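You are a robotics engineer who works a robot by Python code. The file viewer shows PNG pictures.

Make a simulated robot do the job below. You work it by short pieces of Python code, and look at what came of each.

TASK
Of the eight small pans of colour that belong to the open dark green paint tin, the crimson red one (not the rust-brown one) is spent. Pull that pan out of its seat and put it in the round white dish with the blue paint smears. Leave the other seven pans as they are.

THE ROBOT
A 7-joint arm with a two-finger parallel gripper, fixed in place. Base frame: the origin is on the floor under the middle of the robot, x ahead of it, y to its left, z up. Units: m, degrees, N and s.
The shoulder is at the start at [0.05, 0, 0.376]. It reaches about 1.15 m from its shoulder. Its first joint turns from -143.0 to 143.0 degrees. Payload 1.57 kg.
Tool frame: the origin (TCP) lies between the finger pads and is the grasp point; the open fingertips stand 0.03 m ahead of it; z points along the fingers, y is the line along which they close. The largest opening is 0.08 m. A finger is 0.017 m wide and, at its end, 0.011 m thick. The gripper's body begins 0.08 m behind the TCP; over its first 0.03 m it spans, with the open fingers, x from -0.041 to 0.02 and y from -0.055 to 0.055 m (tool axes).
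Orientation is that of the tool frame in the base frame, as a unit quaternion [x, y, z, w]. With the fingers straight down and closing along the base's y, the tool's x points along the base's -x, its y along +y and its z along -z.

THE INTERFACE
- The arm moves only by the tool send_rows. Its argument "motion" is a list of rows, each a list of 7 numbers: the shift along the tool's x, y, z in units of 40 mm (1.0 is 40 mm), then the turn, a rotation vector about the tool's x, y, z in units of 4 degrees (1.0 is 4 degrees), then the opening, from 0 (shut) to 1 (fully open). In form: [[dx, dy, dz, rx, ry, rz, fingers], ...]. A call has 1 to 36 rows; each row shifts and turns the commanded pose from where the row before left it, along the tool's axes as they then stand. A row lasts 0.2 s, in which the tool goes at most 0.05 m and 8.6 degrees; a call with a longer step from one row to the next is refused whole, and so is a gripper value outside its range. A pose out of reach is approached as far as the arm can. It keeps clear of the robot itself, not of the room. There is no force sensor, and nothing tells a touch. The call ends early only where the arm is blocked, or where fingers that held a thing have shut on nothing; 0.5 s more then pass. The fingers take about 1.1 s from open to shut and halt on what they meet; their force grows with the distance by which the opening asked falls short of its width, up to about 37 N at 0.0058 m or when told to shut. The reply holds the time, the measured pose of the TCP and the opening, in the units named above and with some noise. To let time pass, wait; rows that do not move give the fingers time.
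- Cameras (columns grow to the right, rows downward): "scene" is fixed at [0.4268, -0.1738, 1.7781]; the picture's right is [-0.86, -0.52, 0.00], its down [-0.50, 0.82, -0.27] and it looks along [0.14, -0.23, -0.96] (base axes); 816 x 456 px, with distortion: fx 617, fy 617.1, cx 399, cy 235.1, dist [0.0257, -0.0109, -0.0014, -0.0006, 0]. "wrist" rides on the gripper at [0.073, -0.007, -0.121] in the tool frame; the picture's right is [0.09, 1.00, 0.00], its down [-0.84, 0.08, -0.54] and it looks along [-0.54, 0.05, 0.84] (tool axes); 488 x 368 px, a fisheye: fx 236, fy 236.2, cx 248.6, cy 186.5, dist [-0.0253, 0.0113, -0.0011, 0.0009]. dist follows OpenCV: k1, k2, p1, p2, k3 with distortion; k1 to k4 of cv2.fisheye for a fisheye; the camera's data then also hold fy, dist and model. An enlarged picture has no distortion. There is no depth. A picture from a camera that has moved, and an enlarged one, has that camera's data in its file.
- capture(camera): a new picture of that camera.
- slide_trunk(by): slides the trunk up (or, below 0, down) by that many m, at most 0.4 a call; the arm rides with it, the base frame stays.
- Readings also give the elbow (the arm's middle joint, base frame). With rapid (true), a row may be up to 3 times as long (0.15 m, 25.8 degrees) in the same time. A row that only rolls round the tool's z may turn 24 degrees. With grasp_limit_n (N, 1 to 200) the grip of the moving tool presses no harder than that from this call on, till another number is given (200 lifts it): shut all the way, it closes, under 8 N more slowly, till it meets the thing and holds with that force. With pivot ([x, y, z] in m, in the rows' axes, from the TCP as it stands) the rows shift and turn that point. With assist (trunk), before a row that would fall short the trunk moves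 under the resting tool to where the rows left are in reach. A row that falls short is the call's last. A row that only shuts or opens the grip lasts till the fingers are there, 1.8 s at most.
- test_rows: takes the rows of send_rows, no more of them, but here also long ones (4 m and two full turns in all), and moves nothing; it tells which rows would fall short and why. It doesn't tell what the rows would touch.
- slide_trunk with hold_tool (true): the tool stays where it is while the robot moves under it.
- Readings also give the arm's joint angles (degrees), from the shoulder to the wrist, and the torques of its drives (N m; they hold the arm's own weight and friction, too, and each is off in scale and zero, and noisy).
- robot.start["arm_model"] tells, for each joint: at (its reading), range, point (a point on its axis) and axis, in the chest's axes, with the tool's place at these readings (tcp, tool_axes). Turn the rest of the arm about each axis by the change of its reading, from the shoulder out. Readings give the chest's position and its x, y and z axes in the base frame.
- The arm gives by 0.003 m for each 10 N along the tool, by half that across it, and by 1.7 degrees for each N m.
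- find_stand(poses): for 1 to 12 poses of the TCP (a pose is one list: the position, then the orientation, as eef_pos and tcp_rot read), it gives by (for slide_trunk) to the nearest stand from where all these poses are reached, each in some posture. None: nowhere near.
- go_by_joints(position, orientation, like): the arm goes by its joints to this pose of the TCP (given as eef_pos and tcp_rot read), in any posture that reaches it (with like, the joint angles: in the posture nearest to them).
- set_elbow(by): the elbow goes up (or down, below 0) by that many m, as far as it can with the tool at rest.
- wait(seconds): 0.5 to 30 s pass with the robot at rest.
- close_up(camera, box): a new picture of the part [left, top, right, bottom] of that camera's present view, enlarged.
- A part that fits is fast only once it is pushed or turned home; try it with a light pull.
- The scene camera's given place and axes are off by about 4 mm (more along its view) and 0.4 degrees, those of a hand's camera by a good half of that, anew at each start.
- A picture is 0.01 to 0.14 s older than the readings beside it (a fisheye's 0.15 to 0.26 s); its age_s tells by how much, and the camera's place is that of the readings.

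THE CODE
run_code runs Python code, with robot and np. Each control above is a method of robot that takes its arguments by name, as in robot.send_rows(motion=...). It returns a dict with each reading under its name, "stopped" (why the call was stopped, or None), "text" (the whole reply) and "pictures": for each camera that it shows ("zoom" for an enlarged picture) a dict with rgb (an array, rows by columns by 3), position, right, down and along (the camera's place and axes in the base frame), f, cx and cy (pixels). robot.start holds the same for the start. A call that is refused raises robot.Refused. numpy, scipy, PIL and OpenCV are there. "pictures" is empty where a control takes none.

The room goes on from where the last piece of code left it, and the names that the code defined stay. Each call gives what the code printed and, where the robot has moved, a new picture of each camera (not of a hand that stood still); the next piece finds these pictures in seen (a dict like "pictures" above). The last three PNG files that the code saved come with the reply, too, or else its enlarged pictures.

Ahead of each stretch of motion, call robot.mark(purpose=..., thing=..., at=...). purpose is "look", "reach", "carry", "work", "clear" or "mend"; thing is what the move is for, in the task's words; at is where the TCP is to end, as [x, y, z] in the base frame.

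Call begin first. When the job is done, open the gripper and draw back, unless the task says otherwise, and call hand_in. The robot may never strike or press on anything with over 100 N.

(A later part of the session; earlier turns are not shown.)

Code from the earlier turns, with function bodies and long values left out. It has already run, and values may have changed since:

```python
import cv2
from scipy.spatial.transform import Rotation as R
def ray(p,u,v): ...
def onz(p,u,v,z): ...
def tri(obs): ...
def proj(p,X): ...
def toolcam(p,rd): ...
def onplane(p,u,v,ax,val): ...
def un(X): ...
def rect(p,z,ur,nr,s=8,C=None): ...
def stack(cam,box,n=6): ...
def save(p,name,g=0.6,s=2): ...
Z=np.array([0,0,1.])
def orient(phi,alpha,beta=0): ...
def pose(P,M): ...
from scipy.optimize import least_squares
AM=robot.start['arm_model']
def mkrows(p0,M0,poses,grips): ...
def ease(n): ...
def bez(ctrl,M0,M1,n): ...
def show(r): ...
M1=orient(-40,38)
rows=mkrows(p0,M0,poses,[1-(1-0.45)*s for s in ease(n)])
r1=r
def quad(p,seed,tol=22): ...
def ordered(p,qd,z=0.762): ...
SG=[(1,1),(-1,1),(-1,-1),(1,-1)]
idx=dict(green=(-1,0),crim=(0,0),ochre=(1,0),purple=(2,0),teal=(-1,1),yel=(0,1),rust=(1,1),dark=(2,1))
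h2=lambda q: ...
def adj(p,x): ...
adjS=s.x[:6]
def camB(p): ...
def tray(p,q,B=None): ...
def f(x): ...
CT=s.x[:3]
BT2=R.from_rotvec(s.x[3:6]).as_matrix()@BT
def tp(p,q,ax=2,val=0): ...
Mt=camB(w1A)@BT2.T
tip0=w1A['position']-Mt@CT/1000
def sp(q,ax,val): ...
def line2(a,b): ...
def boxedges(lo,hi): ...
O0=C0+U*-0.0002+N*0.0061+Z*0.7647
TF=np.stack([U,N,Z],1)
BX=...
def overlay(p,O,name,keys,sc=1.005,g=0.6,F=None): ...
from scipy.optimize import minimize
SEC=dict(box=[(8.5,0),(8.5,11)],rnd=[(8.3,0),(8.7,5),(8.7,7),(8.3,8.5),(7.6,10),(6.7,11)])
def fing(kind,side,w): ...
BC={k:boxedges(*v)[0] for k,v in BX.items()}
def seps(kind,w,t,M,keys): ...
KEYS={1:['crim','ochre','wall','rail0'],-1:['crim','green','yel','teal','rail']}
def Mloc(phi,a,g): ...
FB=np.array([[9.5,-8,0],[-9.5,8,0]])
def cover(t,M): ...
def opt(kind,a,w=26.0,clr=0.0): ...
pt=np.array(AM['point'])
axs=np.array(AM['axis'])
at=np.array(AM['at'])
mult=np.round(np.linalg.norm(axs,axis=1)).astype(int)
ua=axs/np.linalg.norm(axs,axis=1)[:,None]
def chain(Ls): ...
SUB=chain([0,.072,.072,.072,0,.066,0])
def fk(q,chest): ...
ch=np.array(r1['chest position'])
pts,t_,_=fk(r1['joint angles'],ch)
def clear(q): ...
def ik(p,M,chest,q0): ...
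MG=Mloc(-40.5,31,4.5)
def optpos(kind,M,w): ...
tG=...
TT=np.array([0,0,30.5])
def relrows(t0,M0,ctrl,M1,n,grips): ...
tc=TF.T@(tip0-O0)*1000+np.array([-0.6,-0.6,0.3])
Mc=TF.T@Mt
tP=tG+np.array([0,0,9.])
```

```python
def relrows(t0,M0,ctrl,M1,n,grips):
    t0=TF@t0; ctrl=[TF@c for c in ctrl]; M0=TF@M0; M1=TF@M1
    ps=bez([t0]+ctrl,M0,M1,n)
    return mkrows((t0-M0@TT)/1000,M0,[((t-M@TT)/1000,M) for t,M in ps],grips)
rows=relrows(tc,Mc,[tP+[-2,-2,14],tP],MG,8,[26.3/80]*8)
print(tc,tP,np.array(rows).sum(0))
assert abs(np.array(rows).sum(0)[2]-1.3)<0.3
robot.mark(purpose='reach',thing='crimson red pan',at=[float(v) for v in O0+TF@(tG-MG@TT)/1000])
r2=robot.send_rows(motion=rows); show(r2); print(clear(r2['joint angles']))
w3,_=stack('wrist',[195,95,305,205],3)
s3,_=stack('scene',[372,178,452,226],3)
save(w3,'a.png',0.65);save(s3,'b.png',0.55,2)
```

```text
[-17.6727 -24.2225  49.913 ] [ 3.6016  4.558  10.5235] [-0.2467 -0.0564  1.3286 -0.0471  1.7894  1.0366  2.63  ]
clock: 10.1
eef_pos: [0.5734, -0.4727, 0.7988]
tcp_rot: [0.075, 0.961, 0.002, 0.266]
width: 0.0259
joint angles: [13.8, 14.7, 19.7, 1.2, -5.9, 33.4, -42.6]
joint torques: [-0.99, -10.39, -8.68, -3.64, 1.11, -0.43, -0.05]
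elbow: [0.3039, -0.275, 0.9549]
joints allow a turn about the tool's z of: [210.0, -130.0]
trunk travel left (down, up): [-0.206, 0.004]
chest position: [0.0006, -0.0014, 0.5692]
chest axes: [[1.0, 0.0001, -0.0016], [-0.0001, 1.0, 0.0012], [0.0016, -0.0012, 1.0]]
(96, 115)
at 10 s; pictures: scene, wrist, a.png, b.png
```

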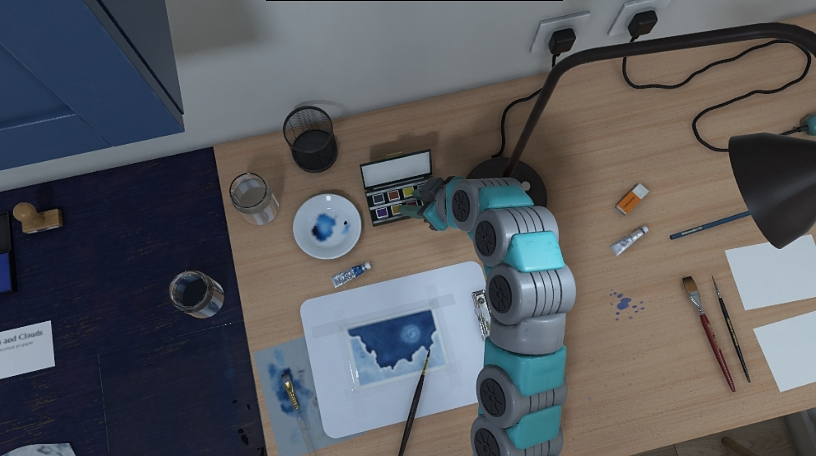

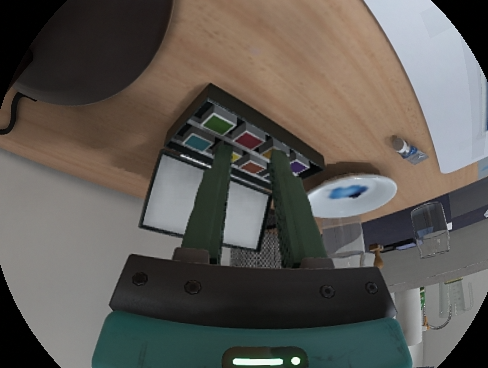

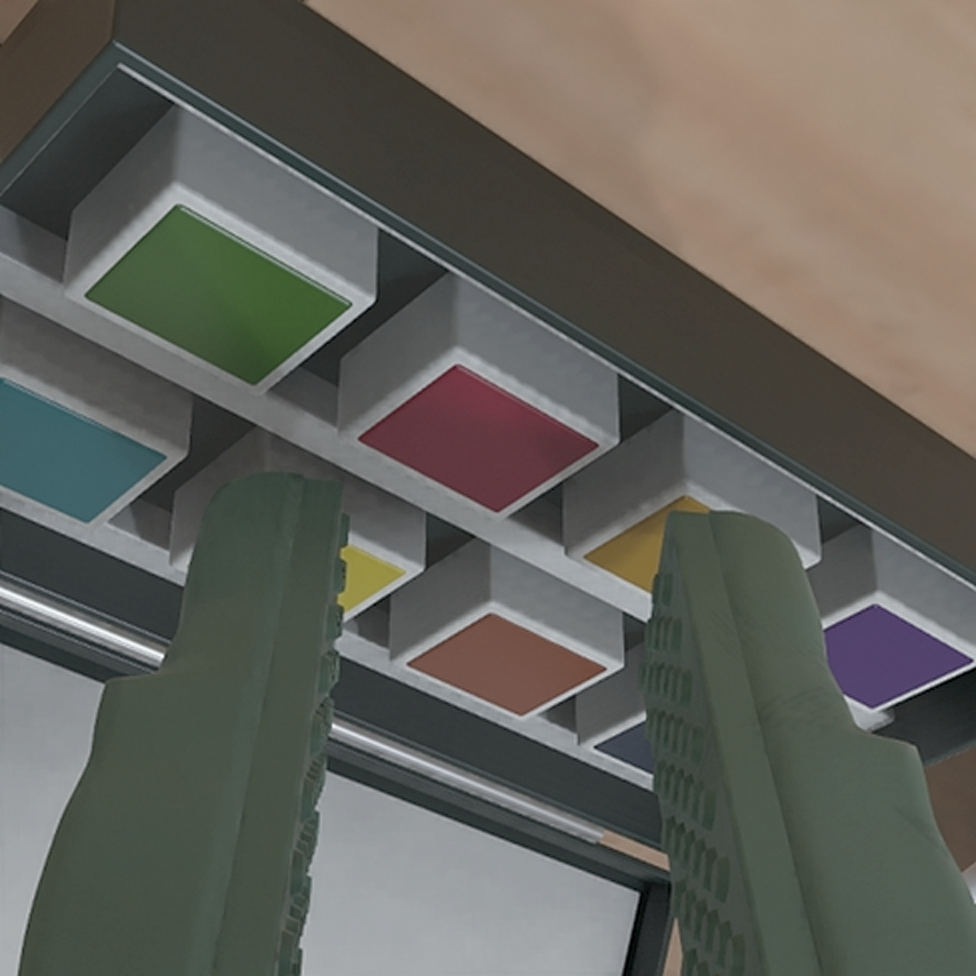

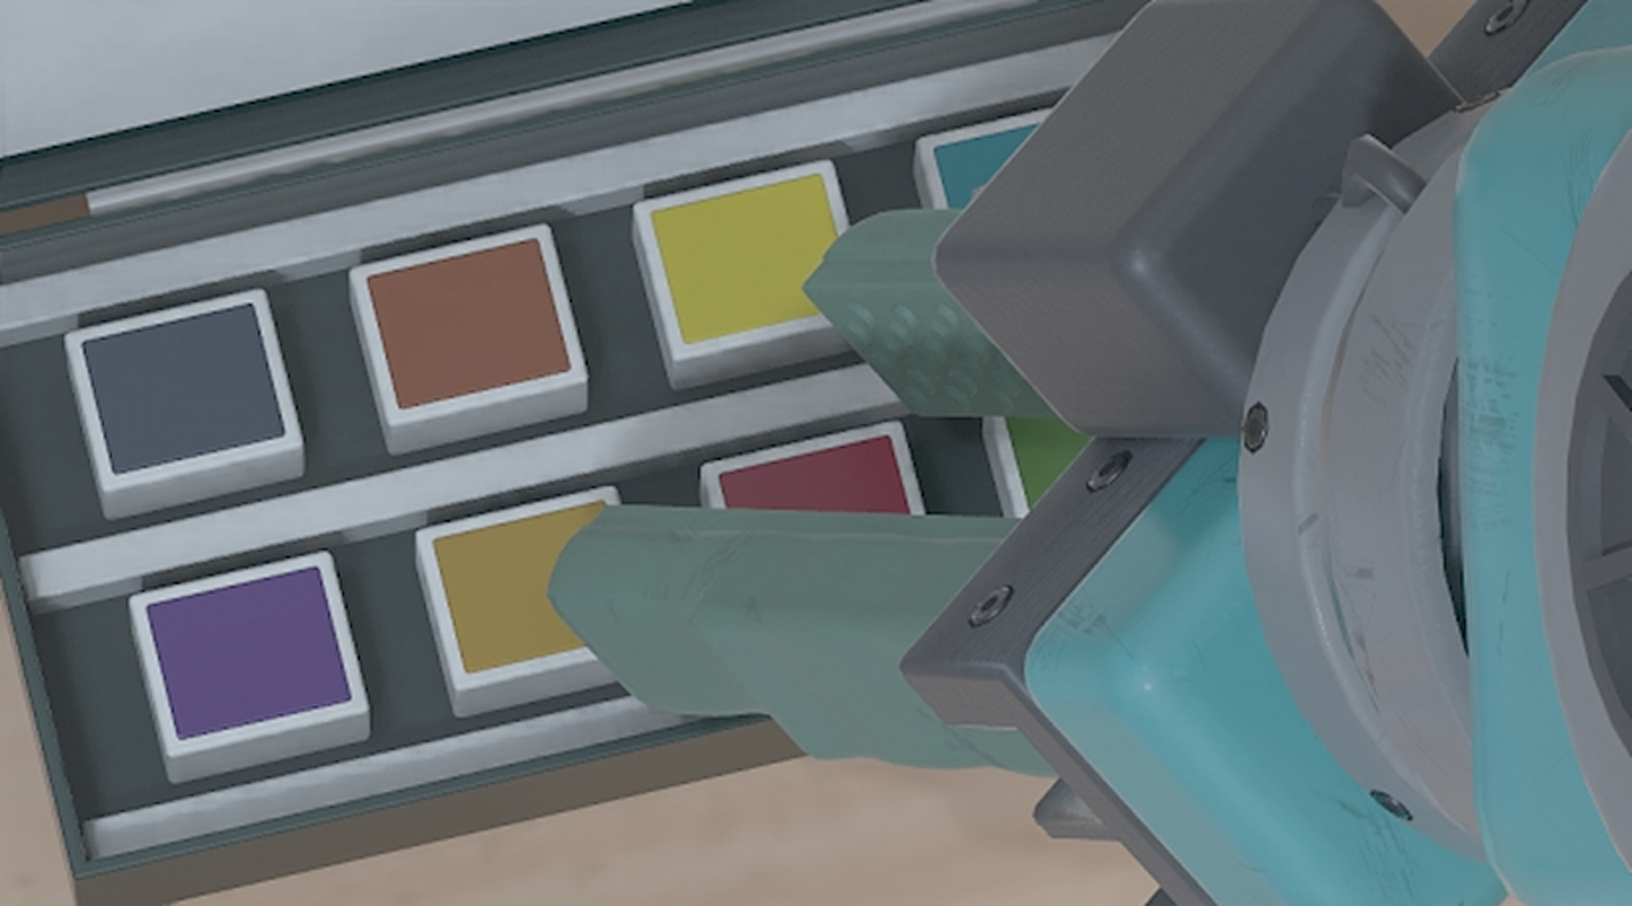

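```python
def paint(k):
    i,j=idx[k]; return np.array([[26.92*i+8.2*a,26.17*j+6.7*b,0.2] for a,b in SG])
from scipy.ndimage import map_coordinates as mc
def refine(p,ap):
    im=cv2.GaussianBlur(p['rgb'].astype(float),(0,0),0.6); d=im.min(2); ce=ap.mean(0);L=[]
    for i in range(4):
        a,b=ap[i],ap[(i+1)%4]; t=(b-a)/np.linalg.norm(b-a); nn=np.array([t[1],-t[0]]); nn*=np.sign(nn@(a-ce)); pts=[]
        for s in np.linspace(0.12,0.88,20):
            q=a+(b-a)*s; ks=np.arange(-3,3,0.1); v=np.gradient(mc(d,[q[1]+ks*nn[1],q[0]+ks*nn[0]],order=3)); v=np.maximum(v-v.max()*0.5,0); pts.append(q+(ks@v/v.sum())*nn)
        l=cv2.fitLine(np.array(pts,np.float32),cv2.DIST_HUBER,0,0.01,0.01)[:,0].astype(float); L.append(np.cross([l[2],l[3],1],[l[2]+l[0]*50,l[3]+l[1]*50,1]))
    o=np.array([np.cross(L[i-1],L[i]) for i in range(4)]); return o[:,:2]/o[:,2:]
def wproj(p,Xt,sc):
    v=(np.atleast_2d(Xt)-CT*sc)@BT2; return v[:,:2]/v[:,2:]*p['f']+[p['cx'],p['cy']]
def fit(wp,wobs,wpad,sp_,sobs,t0,M0,sc0=1,scs=0.01):
    sA=adj(sp_,adjS)
    def f(x):
        t=x[:3];M=M0@R.from_rotvec(x[3:6]).as_matrix();sc,w=x[6:8];e=[]
        for Xp,q in wobs: e+=list((wproj(wp,(Xp-t)@M,sc)-q).ravel()/0.6)
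        for sy,q in wpad: e+=list((wproj(wp,np.array([8.3,sy*(w/2+0.6),0])*sc,sc)[0]-h2(q))/0.8)
        for sx,sy,q in sobs: e+=list((proj(sA,O0+TF@(t+M@np.array([8.3*sx,sy*(w/2+0.6),0])*sc)/1000)[0]-h2(q))/0.8)
        return np.r_[e,(sc-sc0)/scs]
    s=least_squares(f,np.r_[t0,0,0,0,1,26]); M=M0@R.from_rotvec(s.x[3:6]).as_matrix()
    print('t',s.x[:3].round(2),'rot',np.degrees(s.x[3:6]).round(2),'sc,w',s.x[6:],'res',s.fun.round(1))
    return s.x[:3],M,s.x[6],s.x[7]
aps=dict(crim=[(497,512),(359,439),(458,366),(599,446)],green=[(255,385),(85,297),(179,206),(352,305)],rust=[(520,716),(406,664),(494,615),(608,669)])
wobs=[(paint(k),refine(w3,h2(v))) for k,v in aps.items()]
tc,Mc,sc,wv=fit(w3,wobs,[(-1,(343,481)),(1,(667,511))],s3,[(-1,-1,(802,288)),(1,-1,(913,415)),(-1,1,(607,504))],tP,MG)
print('scene check',proj(adj(s3,adjS),O0+paint('rust')@TF.T/1000)-refine(s3,h2([(367,276),(538,238),(570,370),(399,409)])))
print('reading rot err',np.degrees(R.from_matrix((TF@MG).T@R.from_quat(r2['tcp_rot']).as_matrix()).as_rotvec()))
print(tG-tc)
```

```text
t [ 5.    3.27 11.08] rot [-0.58  0.3   0.17] sc,w [ 0.9941 26.4301] res [ 0.4 -0.4  0.1  0.1 -0.1 -0.4  0.6 -0.8  0.5  0.7 -0.2  0.9  0.3 -0.4
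  0.8 -0.6  0.2 -0.1  0.4  0.3  0.1 -0.  -0.  -0.6  0.1  0.6  1.5 -0.5
 -2.1  1.2  0.9  1.7 -0.6  1.4 -0.6]
scene check [[ 0.0055  0.0549]
 [ 0.4818 -0.0861]
 [ 0.4065  0.0251]
 [ 0.1118  0.2678]]
reading rot err [-0.311   0.1709 -0.1474]
[-1.3952  1.2927 -9.5575]
at 10 s; pictures: none, as the robot has not moved
```

```python
tG=np.array([3.5,4.85,1.65]); print(cover(tG,MG).round(1),seps('rnd',26.3,tG,MG,KEYS).round(1),seps('box',26.3,tG,MG,KEYS).round(1))
tP=tG+[0,0,3.2]
rows=relrows(tc,Mc,[tP+[0,0,3],tP],MG,4,[26.3/80]*4)
r3=robot.send_rows(motion=rows); show(r3)
def look():
    w,_=stack('wrist',[195,95,305,205],3); s,_=stack('scene',[372,178,452,226],3)
    save(w,'a.png',0.65);save(s,'b.png',0.55,2); return w,s
w4,s4=look()
```

```text
[1.4 3.2 1.6 1.7] [0.7 1.  0.5 1.6 0.7 0.2 2.2 0.4 0.1] [ 0.7  1.  -0.8  1.6  0.7  0.4  2.2  0.4  0. ]
clock: 11.1
eef_pos: [0.5724, -0.4747, 0.7923]
tcp_rot: [0.078, 0.96, -0.002, 0.27]
width: 0.0259
joint angles: [13.5, 14.1, 20.2, 2.3, -7.5, 32.2, -42.5]
joint torques: [-0.02, -9.31, -7.9, -3.62, 0.82, -0.05, -0.03]
elbow: [0.2956, -0.2764, 0.9599]
joints allow a turn about the tool's z of: [210.0, -130.0]
trunk travel left (down, up): [-0.206, 0.004]
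chest position: [0.0006, -0.0014, 0.5692]
chest axes: [[1.0, 0.0, -0.0015], [0.0, 1.0, 0.0012], [0.0015, -0.0012, 1.0]]
at 11 s; pictures: scene, wrist, a.png, b.png
```

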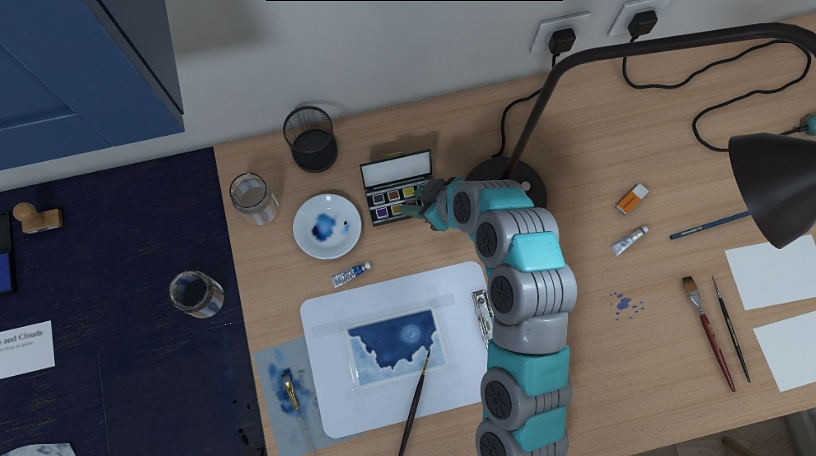

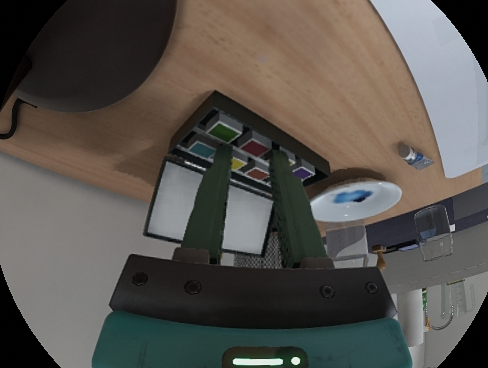

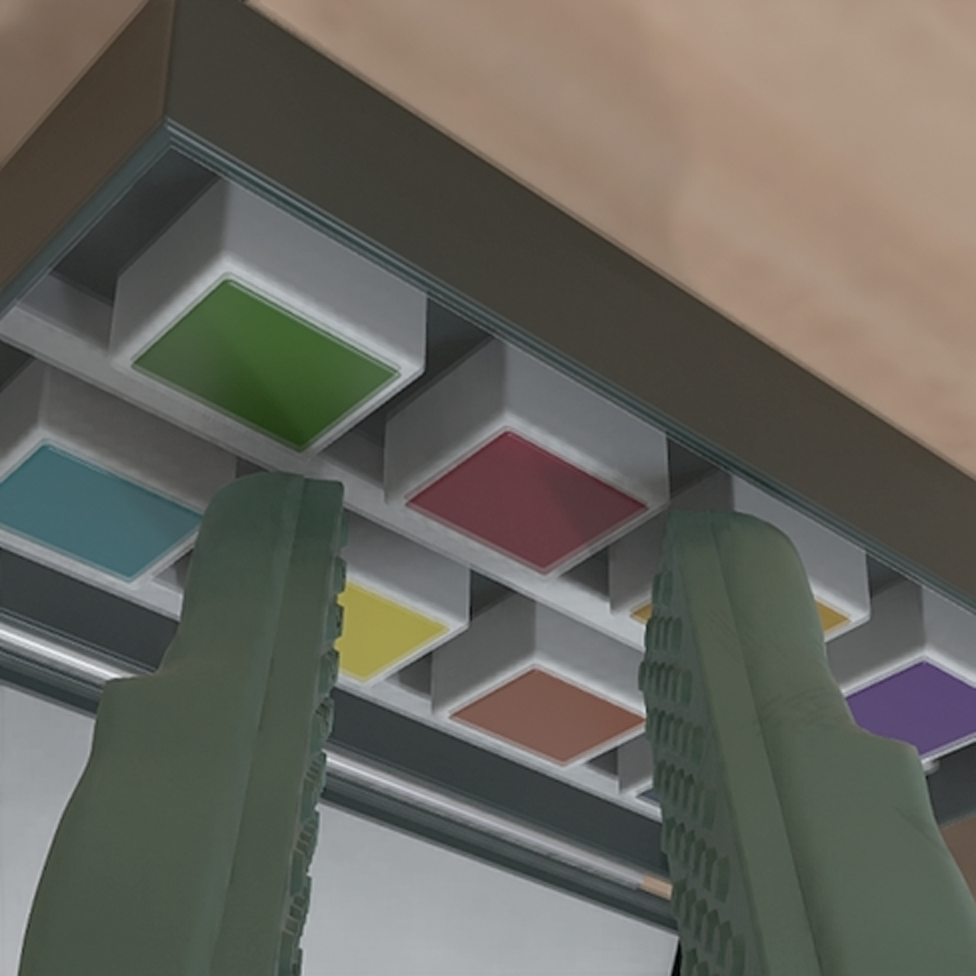

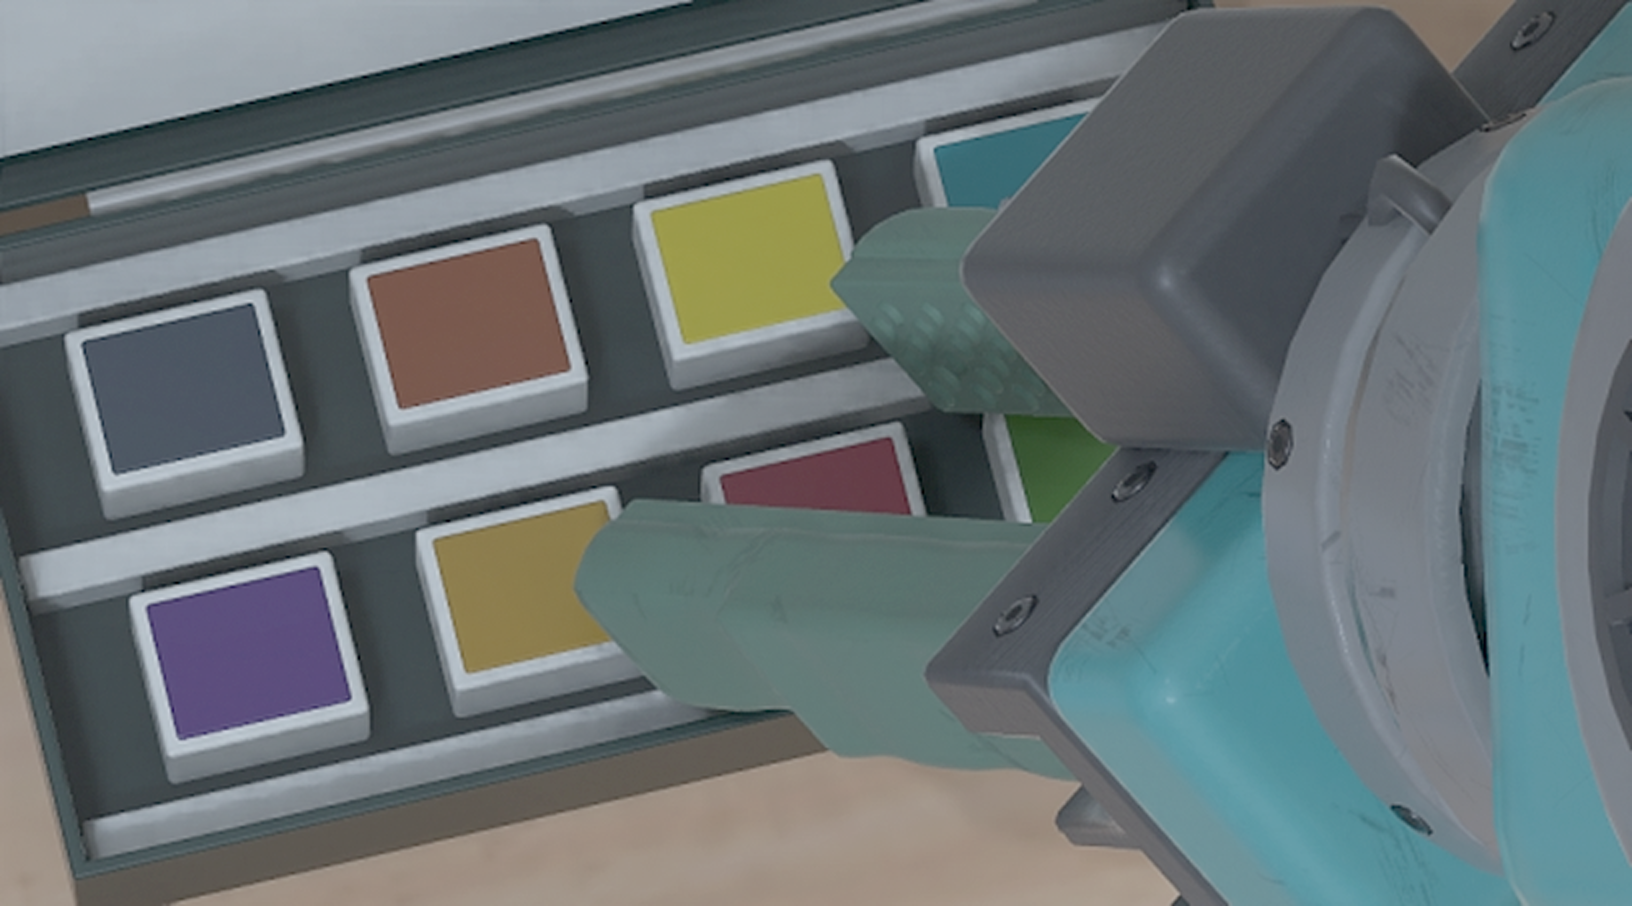

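```python
w4,s4=look()
aps=dict(crim=[(545,575),(406,504),(507,431),(648,507)],green=[(303,451),(133,364),(230,278),(400,374)])
wobs=[(paint(k),refine(w4,refine(w4,h2(v)))) for k,v in aps.items()]
tc,Mc,sc,wv=fit(w4,wobs,[(-1,(343,481)),(1,(667,511))],s4,[(-1,-1,(831,285)),(1,-1,(942,411)),(-1,1,(633,499))],tP,MG,0.994,0.002)
print(seps('rnd',26.3,tc,Mc,KEYS).round(1),tG-tc, Mc.T@(tG-tc))
d=np.abs(s4['rgb'].astype(int)-s3['rgb']).sum(2); save(np.clip(d*3,0,255).astype(np.uint8),'c.png',1,2)
```

```text
t [1.6  5.49 4.71] rot [ 0.2  -0.11  0.33] sc,w [ 0.995  26.3813] res [-0.3 -0.7 -0.7 -0.8 -1.1  1.   0.2  1.2  0.3  0.6 -0.9  0.6  0.4 -1.4
 -0.2  0.4  0.2  0.6  1.4 -0.5 -1.1 -1.4  0.9 -0.4  1.9 -1.4  0.5]
[1.  3.9 2.4 4.7 2.6 1.3 5.3 2.  3.1] [ 1.9045 -0.6401 -3.0572] [1.0908 1.7895 2.9985]
at 11 s; pictures: a.png, b.png, c.png
```

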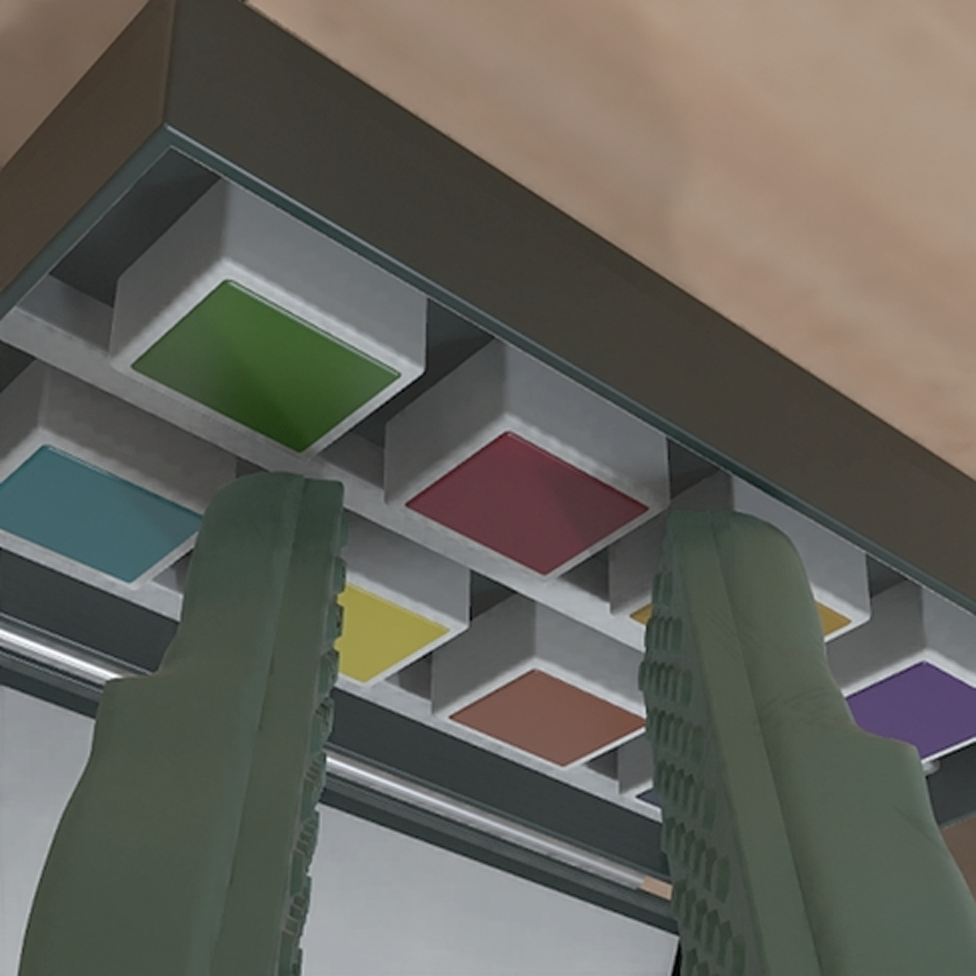

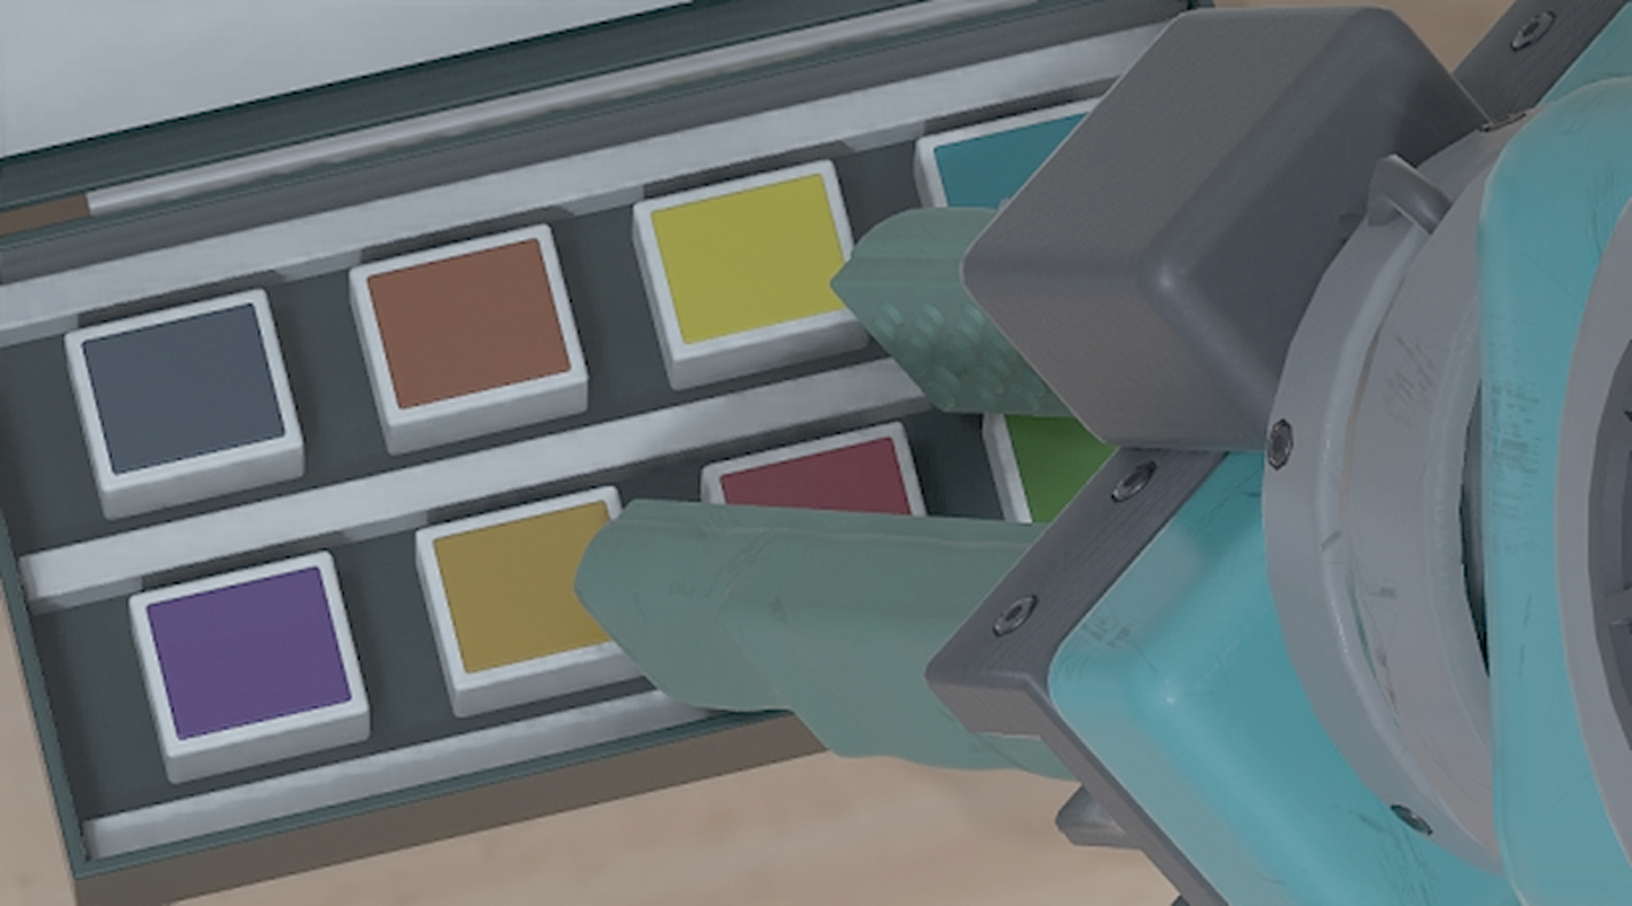

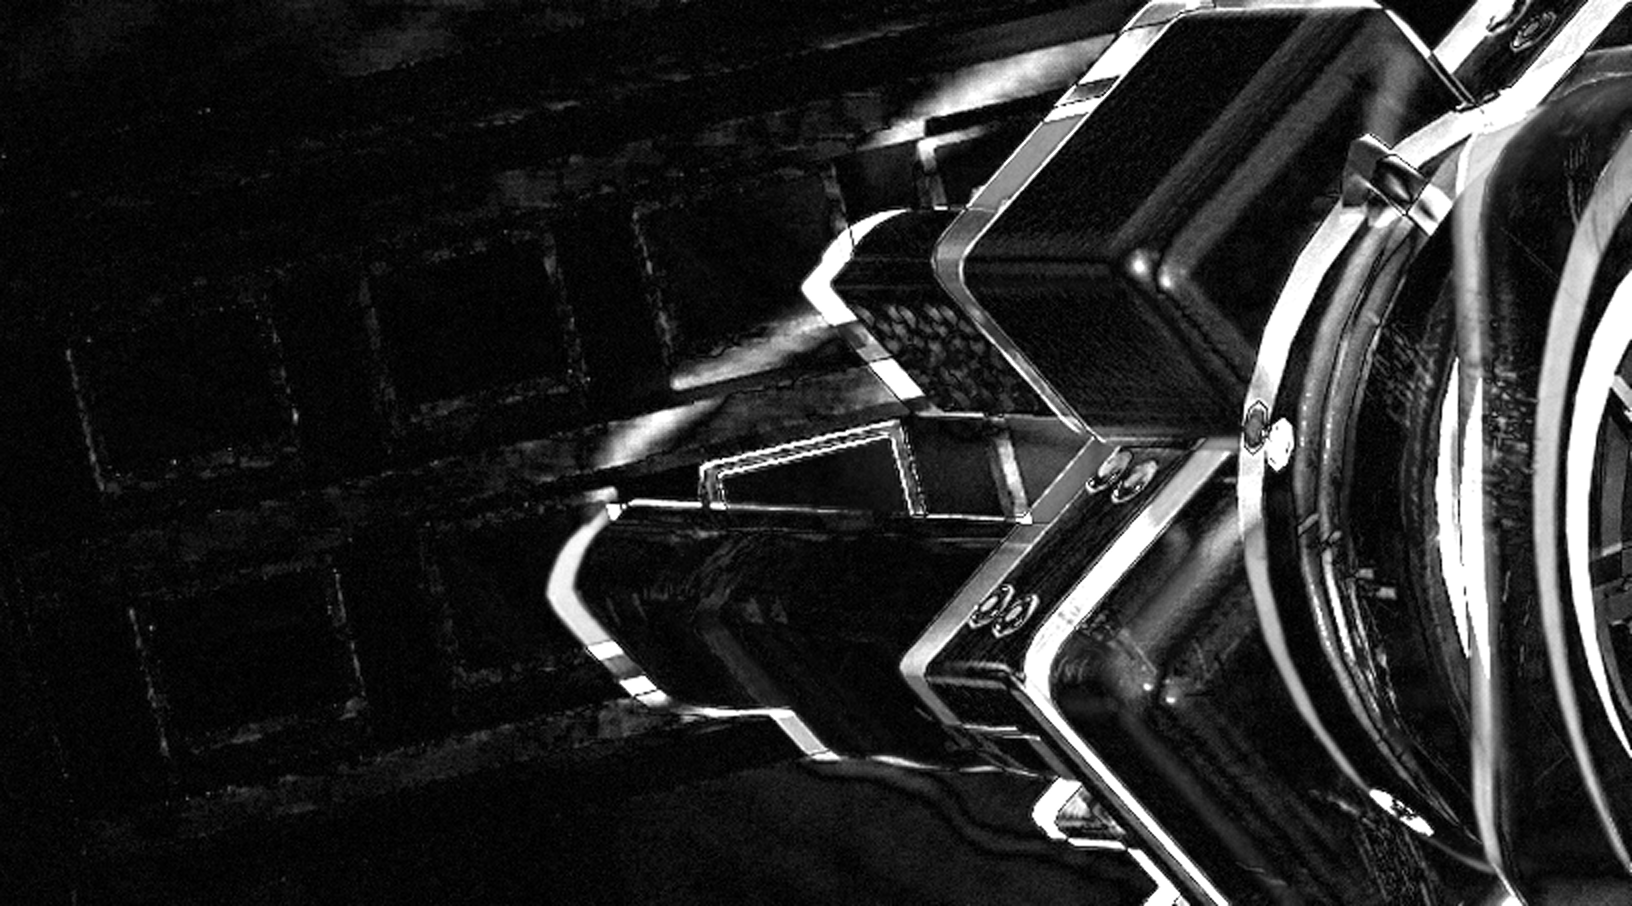

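```python
tP=tG+[0,0,2.4]
rows=relrows(tc,Mc,[tP+[0,0,0.8],tP],Mc,3,[26.3/80]*3)
r4=robot.send_rows(motion=rows); show(r4)
import time; time.sleep(0.4)
w5,s5=look()
def track(a,b,q,h=14,rad=30):
    x,y=np.round(h2(q)).astype(int); T=a['rgb'][y-h:y+h+1,x-h:x+h+1]; I=b['rgb'][y-h-rad:y+h+rad+1,x-h-rad:x+h+rad+1]
    m=cv2.matchTemplate(I,T,cv2.TM_CCOEFF_NORMED); j,i=np.unravel_index(m.argmax(),m.shape)
    sub=lambda l,c,r:0.5*(l-r)/(l-2*c+r)
    return 2*np.array([i-rad+sub(*m[j,i-1:i+2]),j-rad+sub(*m[j-1:j+2,i])]),m.max()
print(track(w4,w5,(507,440)),track(w4,w5,(230,290)),track(s4,s5,(925,335),h=18))
```

```text
clock: 12.0
eef_pos: [0.5727, -0.4735, 0.7912]
tcp_rot: [0.079, 0.96, -0.002, 0.27]
width: 0.0261
joint angles: [13.4, 13.8, 20.2, 2.6, -7.8, 31.9, -42.2]
joint torques: [0.38, -7.44, -6.91, -0.81, 0.66, 0.07, -0.06]
elbow: [0.2922, -0.2749, 0.9585]
joints allow a turn about the tool's z of: [210.0, -130.0]
trunk travel left (down, up): [-0.206, 0.004]
chest position: [0.0004, -0.0012, 0.5693]
chest axes: [[1.0, 0.0, -0.0013], [0.0, 1.0, 0.0009], [0.0013, -0.0009, 1.0]]
(array([25.1325, 51.6118]), np.float32(0.81612784)) (array([-45.9029,   0.4669]), np.float32(0.9884479)) (array([-22.7612,  22.5627]), np.float32(0.9619264))
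at 12 s; pictures: scene, wrist, a.png, b.png
```

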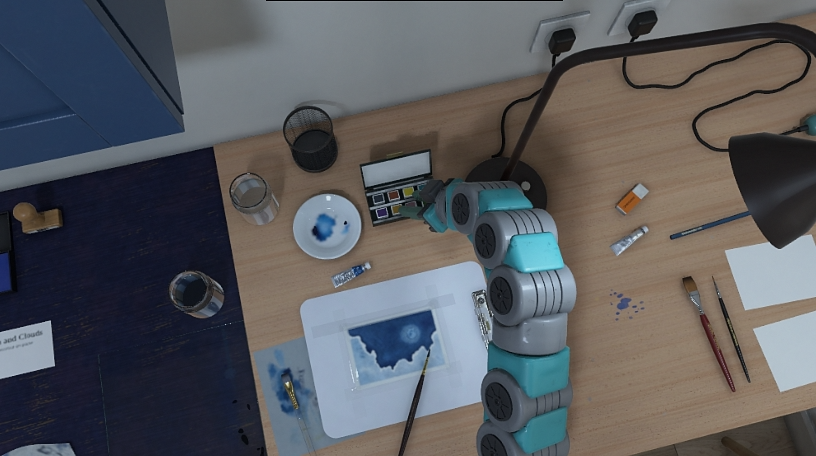

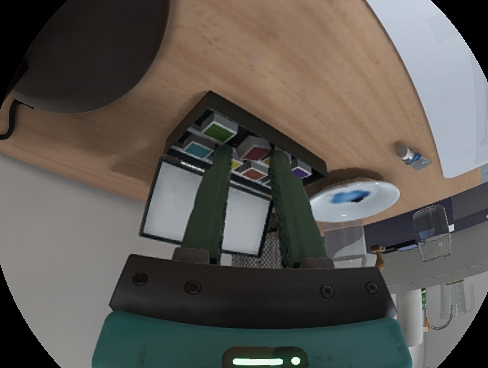

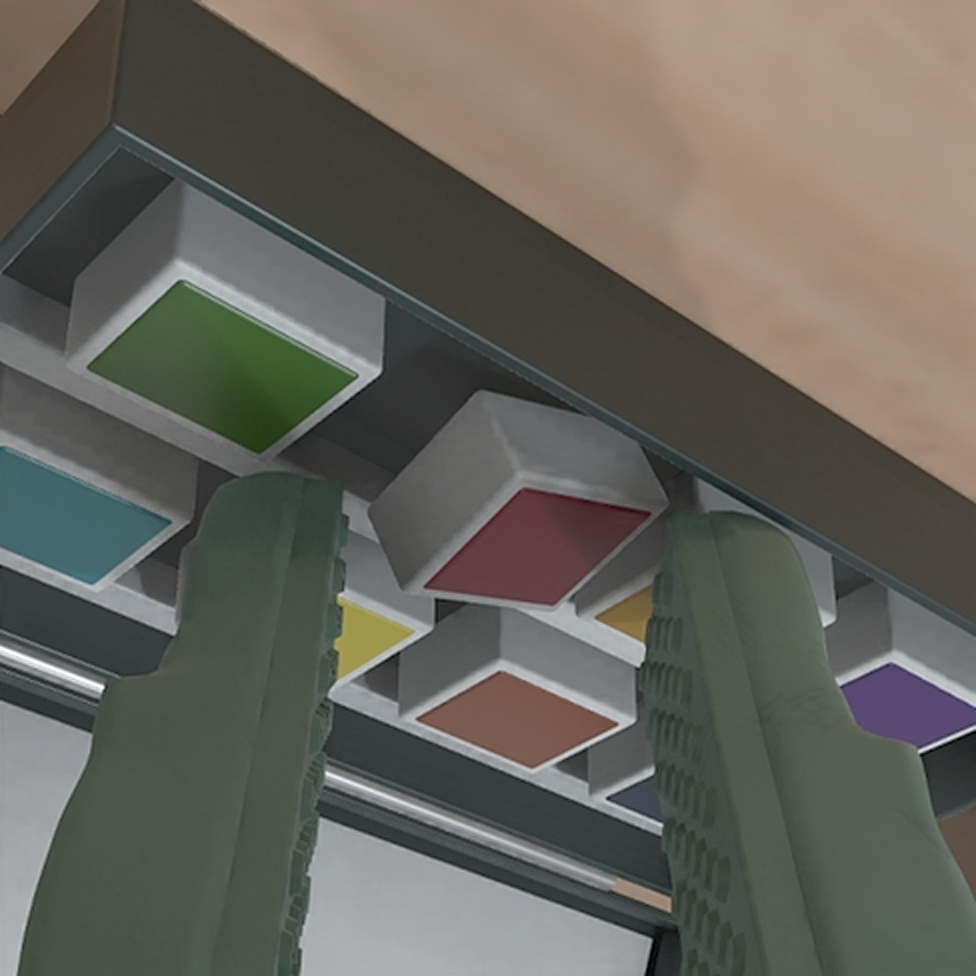

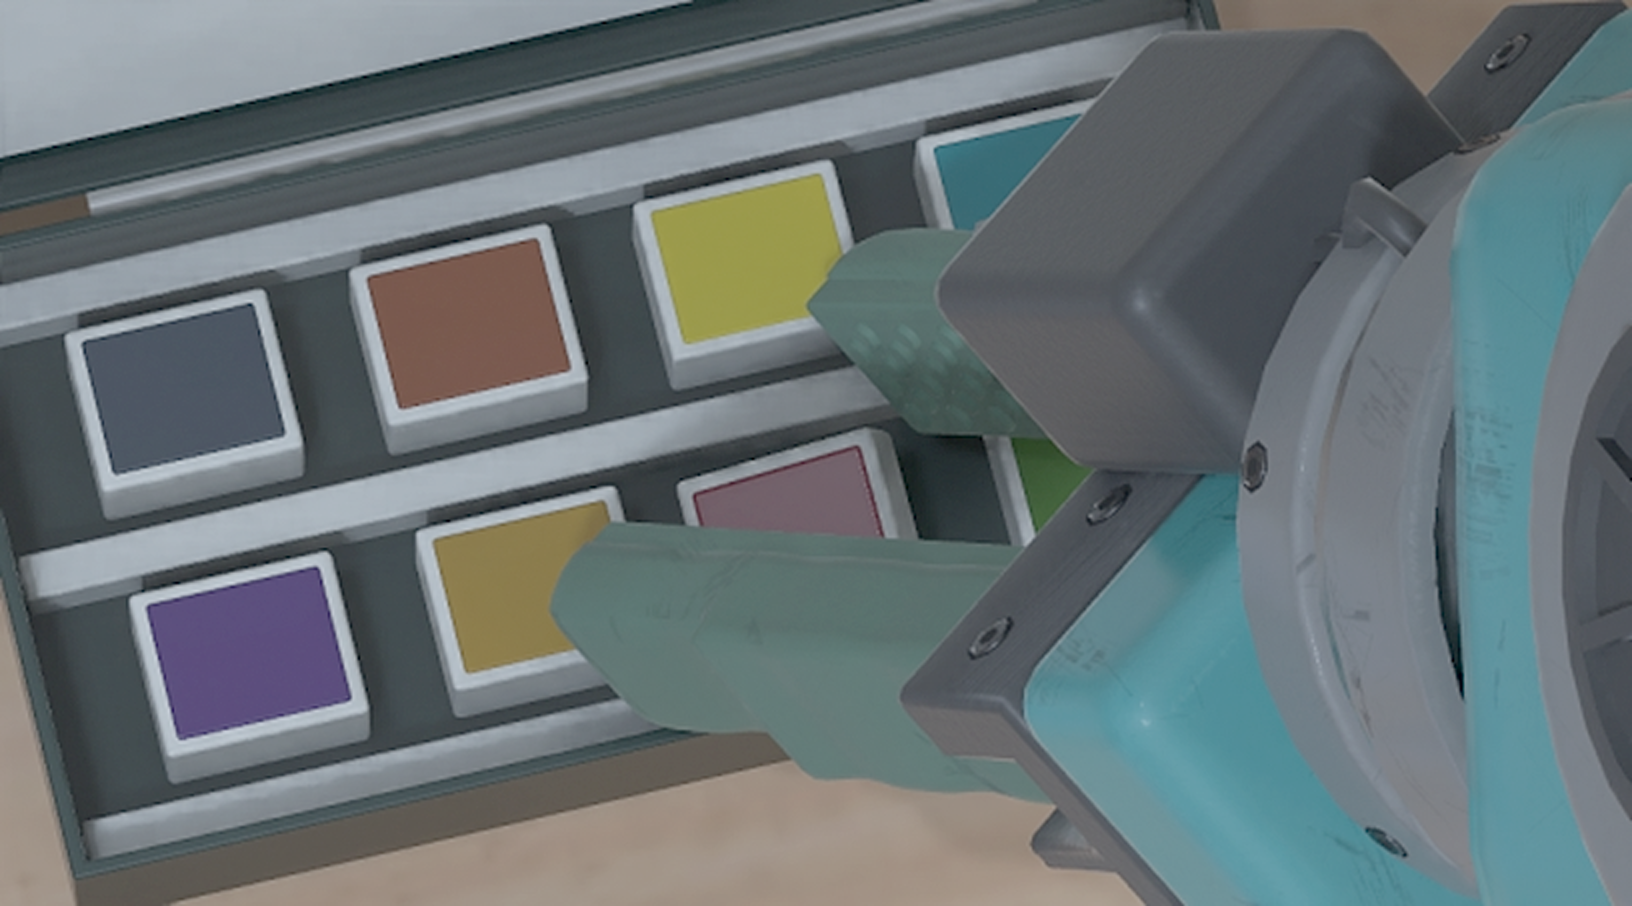

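```python
w5,s5=look()
aps=dict(green=[(259,455),(88,368),(183,281),(358,377)],rust=[(530,769),(416,719),(502,671),(618,723)])
wobs=[(paint(k),refine(w5,refine(w5,h2(v)))) for k,v in aps.items()]
t4,M4=tc.copy(),Mc.copy()
tc,Mc,sc,wv=fit(w5,wobs,[(-1,(343,481)),(1,(667,511))],s5,[(-1,-1,(808,307.5)),(1,-1,(919,433.5)),(-1,1,(610,521))],tP,MG,0.994,0.002)
print('rnd',seps('rnd',26.3,tc,Mc,KEYS).round(1),'box',seps('box',26.3,tc,Mc,KEYS).round(1),tG-tc, Mc.T@(tG-tc))
qc=refine(w5,h2([(553,605),(425,588),(523,489),(651,513)]))
sA=adj(s5,adjS)
def f(x):
    Rp=R.from_rotvec(x[3:]).as_matrix(); Xp=paint('crim')@Rp.T+x[:3]
    return np.r_[(wproj(w5,(Xp-tc)@Mc,sc)-qc).ravel(),(proj(sA,O0+Xp[:2]@TF.T/1000)-h2([(692,493),(860,446)])).ravel()]
s=least_squares(f,np.zeros(6)); Rp=R.from_rotvec(s.x[3:]).as_matrix(); print(s.x[:3],np.degrees(s.x[3:]),s.fun.round(1))
Cp=BC['crim']@Rp.T+s.x[:3]
for a,b in zip(BC['crim'],Cp): print(a,b.round(1),'tool',((b-tc)@Mc).round(1))
print('F in tool at step 3',(FB[0]-t4)@M4)
w5b,_=stack('wrist',[235,125,295,185],3); save(w5b,'c.png',0.55)
```

```text
t [4.34 3.71 4.33] rot [-0.09 -0.24  0.32] sc,w [ 0.9949 26.4963] res [ 0.2  0.3 -0.5  0.6  0.2 -0.7  1.  -0.5  0.6 -0.2  0.6  0.2  0.2  0.
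  0.2 -0.6 -0.2  0.6  1.8 -0.5 -2.   0.5 -0.   1.4  0.8  1.5  0.5]
rnd [2.2 3.5 0.6 4.3 0.2 1.1 4.7 2.6 2.8] box [ 2.2  3.5 -0.7  4.3  0.2  1.3  4.7  2.6  2.6] [-0.8382  1.1392 -2.6823] [ 0.9962 -1.4693  2.4584]
[ 3.17   -2.6402  4.2425] [13.075  18.1993  0.3371] [-0.8  0.2 -0.3  0.2  0.2 -0.2  0.2 -0.  -0.3  0.8  0.  -0.2]
[ -9.5  -8.  -10. ] [-9.2 -8.6 -3.9] tool [19.5 -3.9 -2.4]
[-9.5 -8.   0. ] [ -6.1 -10.8   5.4] tool [ 14.8   0.3 -10.2]
[ -9.5   8.  -10. ] [-8.7  7.  -0.3] tool [  6.5 -12.6   0.8]
[-9.5  8.   0. ] [-5.6  4.8  9. ] tool [ 1.7 -8.4 -6.9]
[  9.5  -8.  -10. ] [ 8.9 -7.8 -9.7] tool [13.2  9.8  9. ]
[ 9.5 -8.   0. ] [ 12.  -10.   -0.5] tool [ 8.4 14.1  1.3]
[  9.5   8.  -10. ] [ 9.3  7.8 -6.2] tool [ 0.1  1.1 12.2]
[9.5 8.  0. ] [12.4  5.5  3.1] tool [-4.6  5.4  4.5]
F in tool at step 3 [ 8.0389 14.1502  1.3306]
at 12 s; pictures: a.png, b.png, c.png
```

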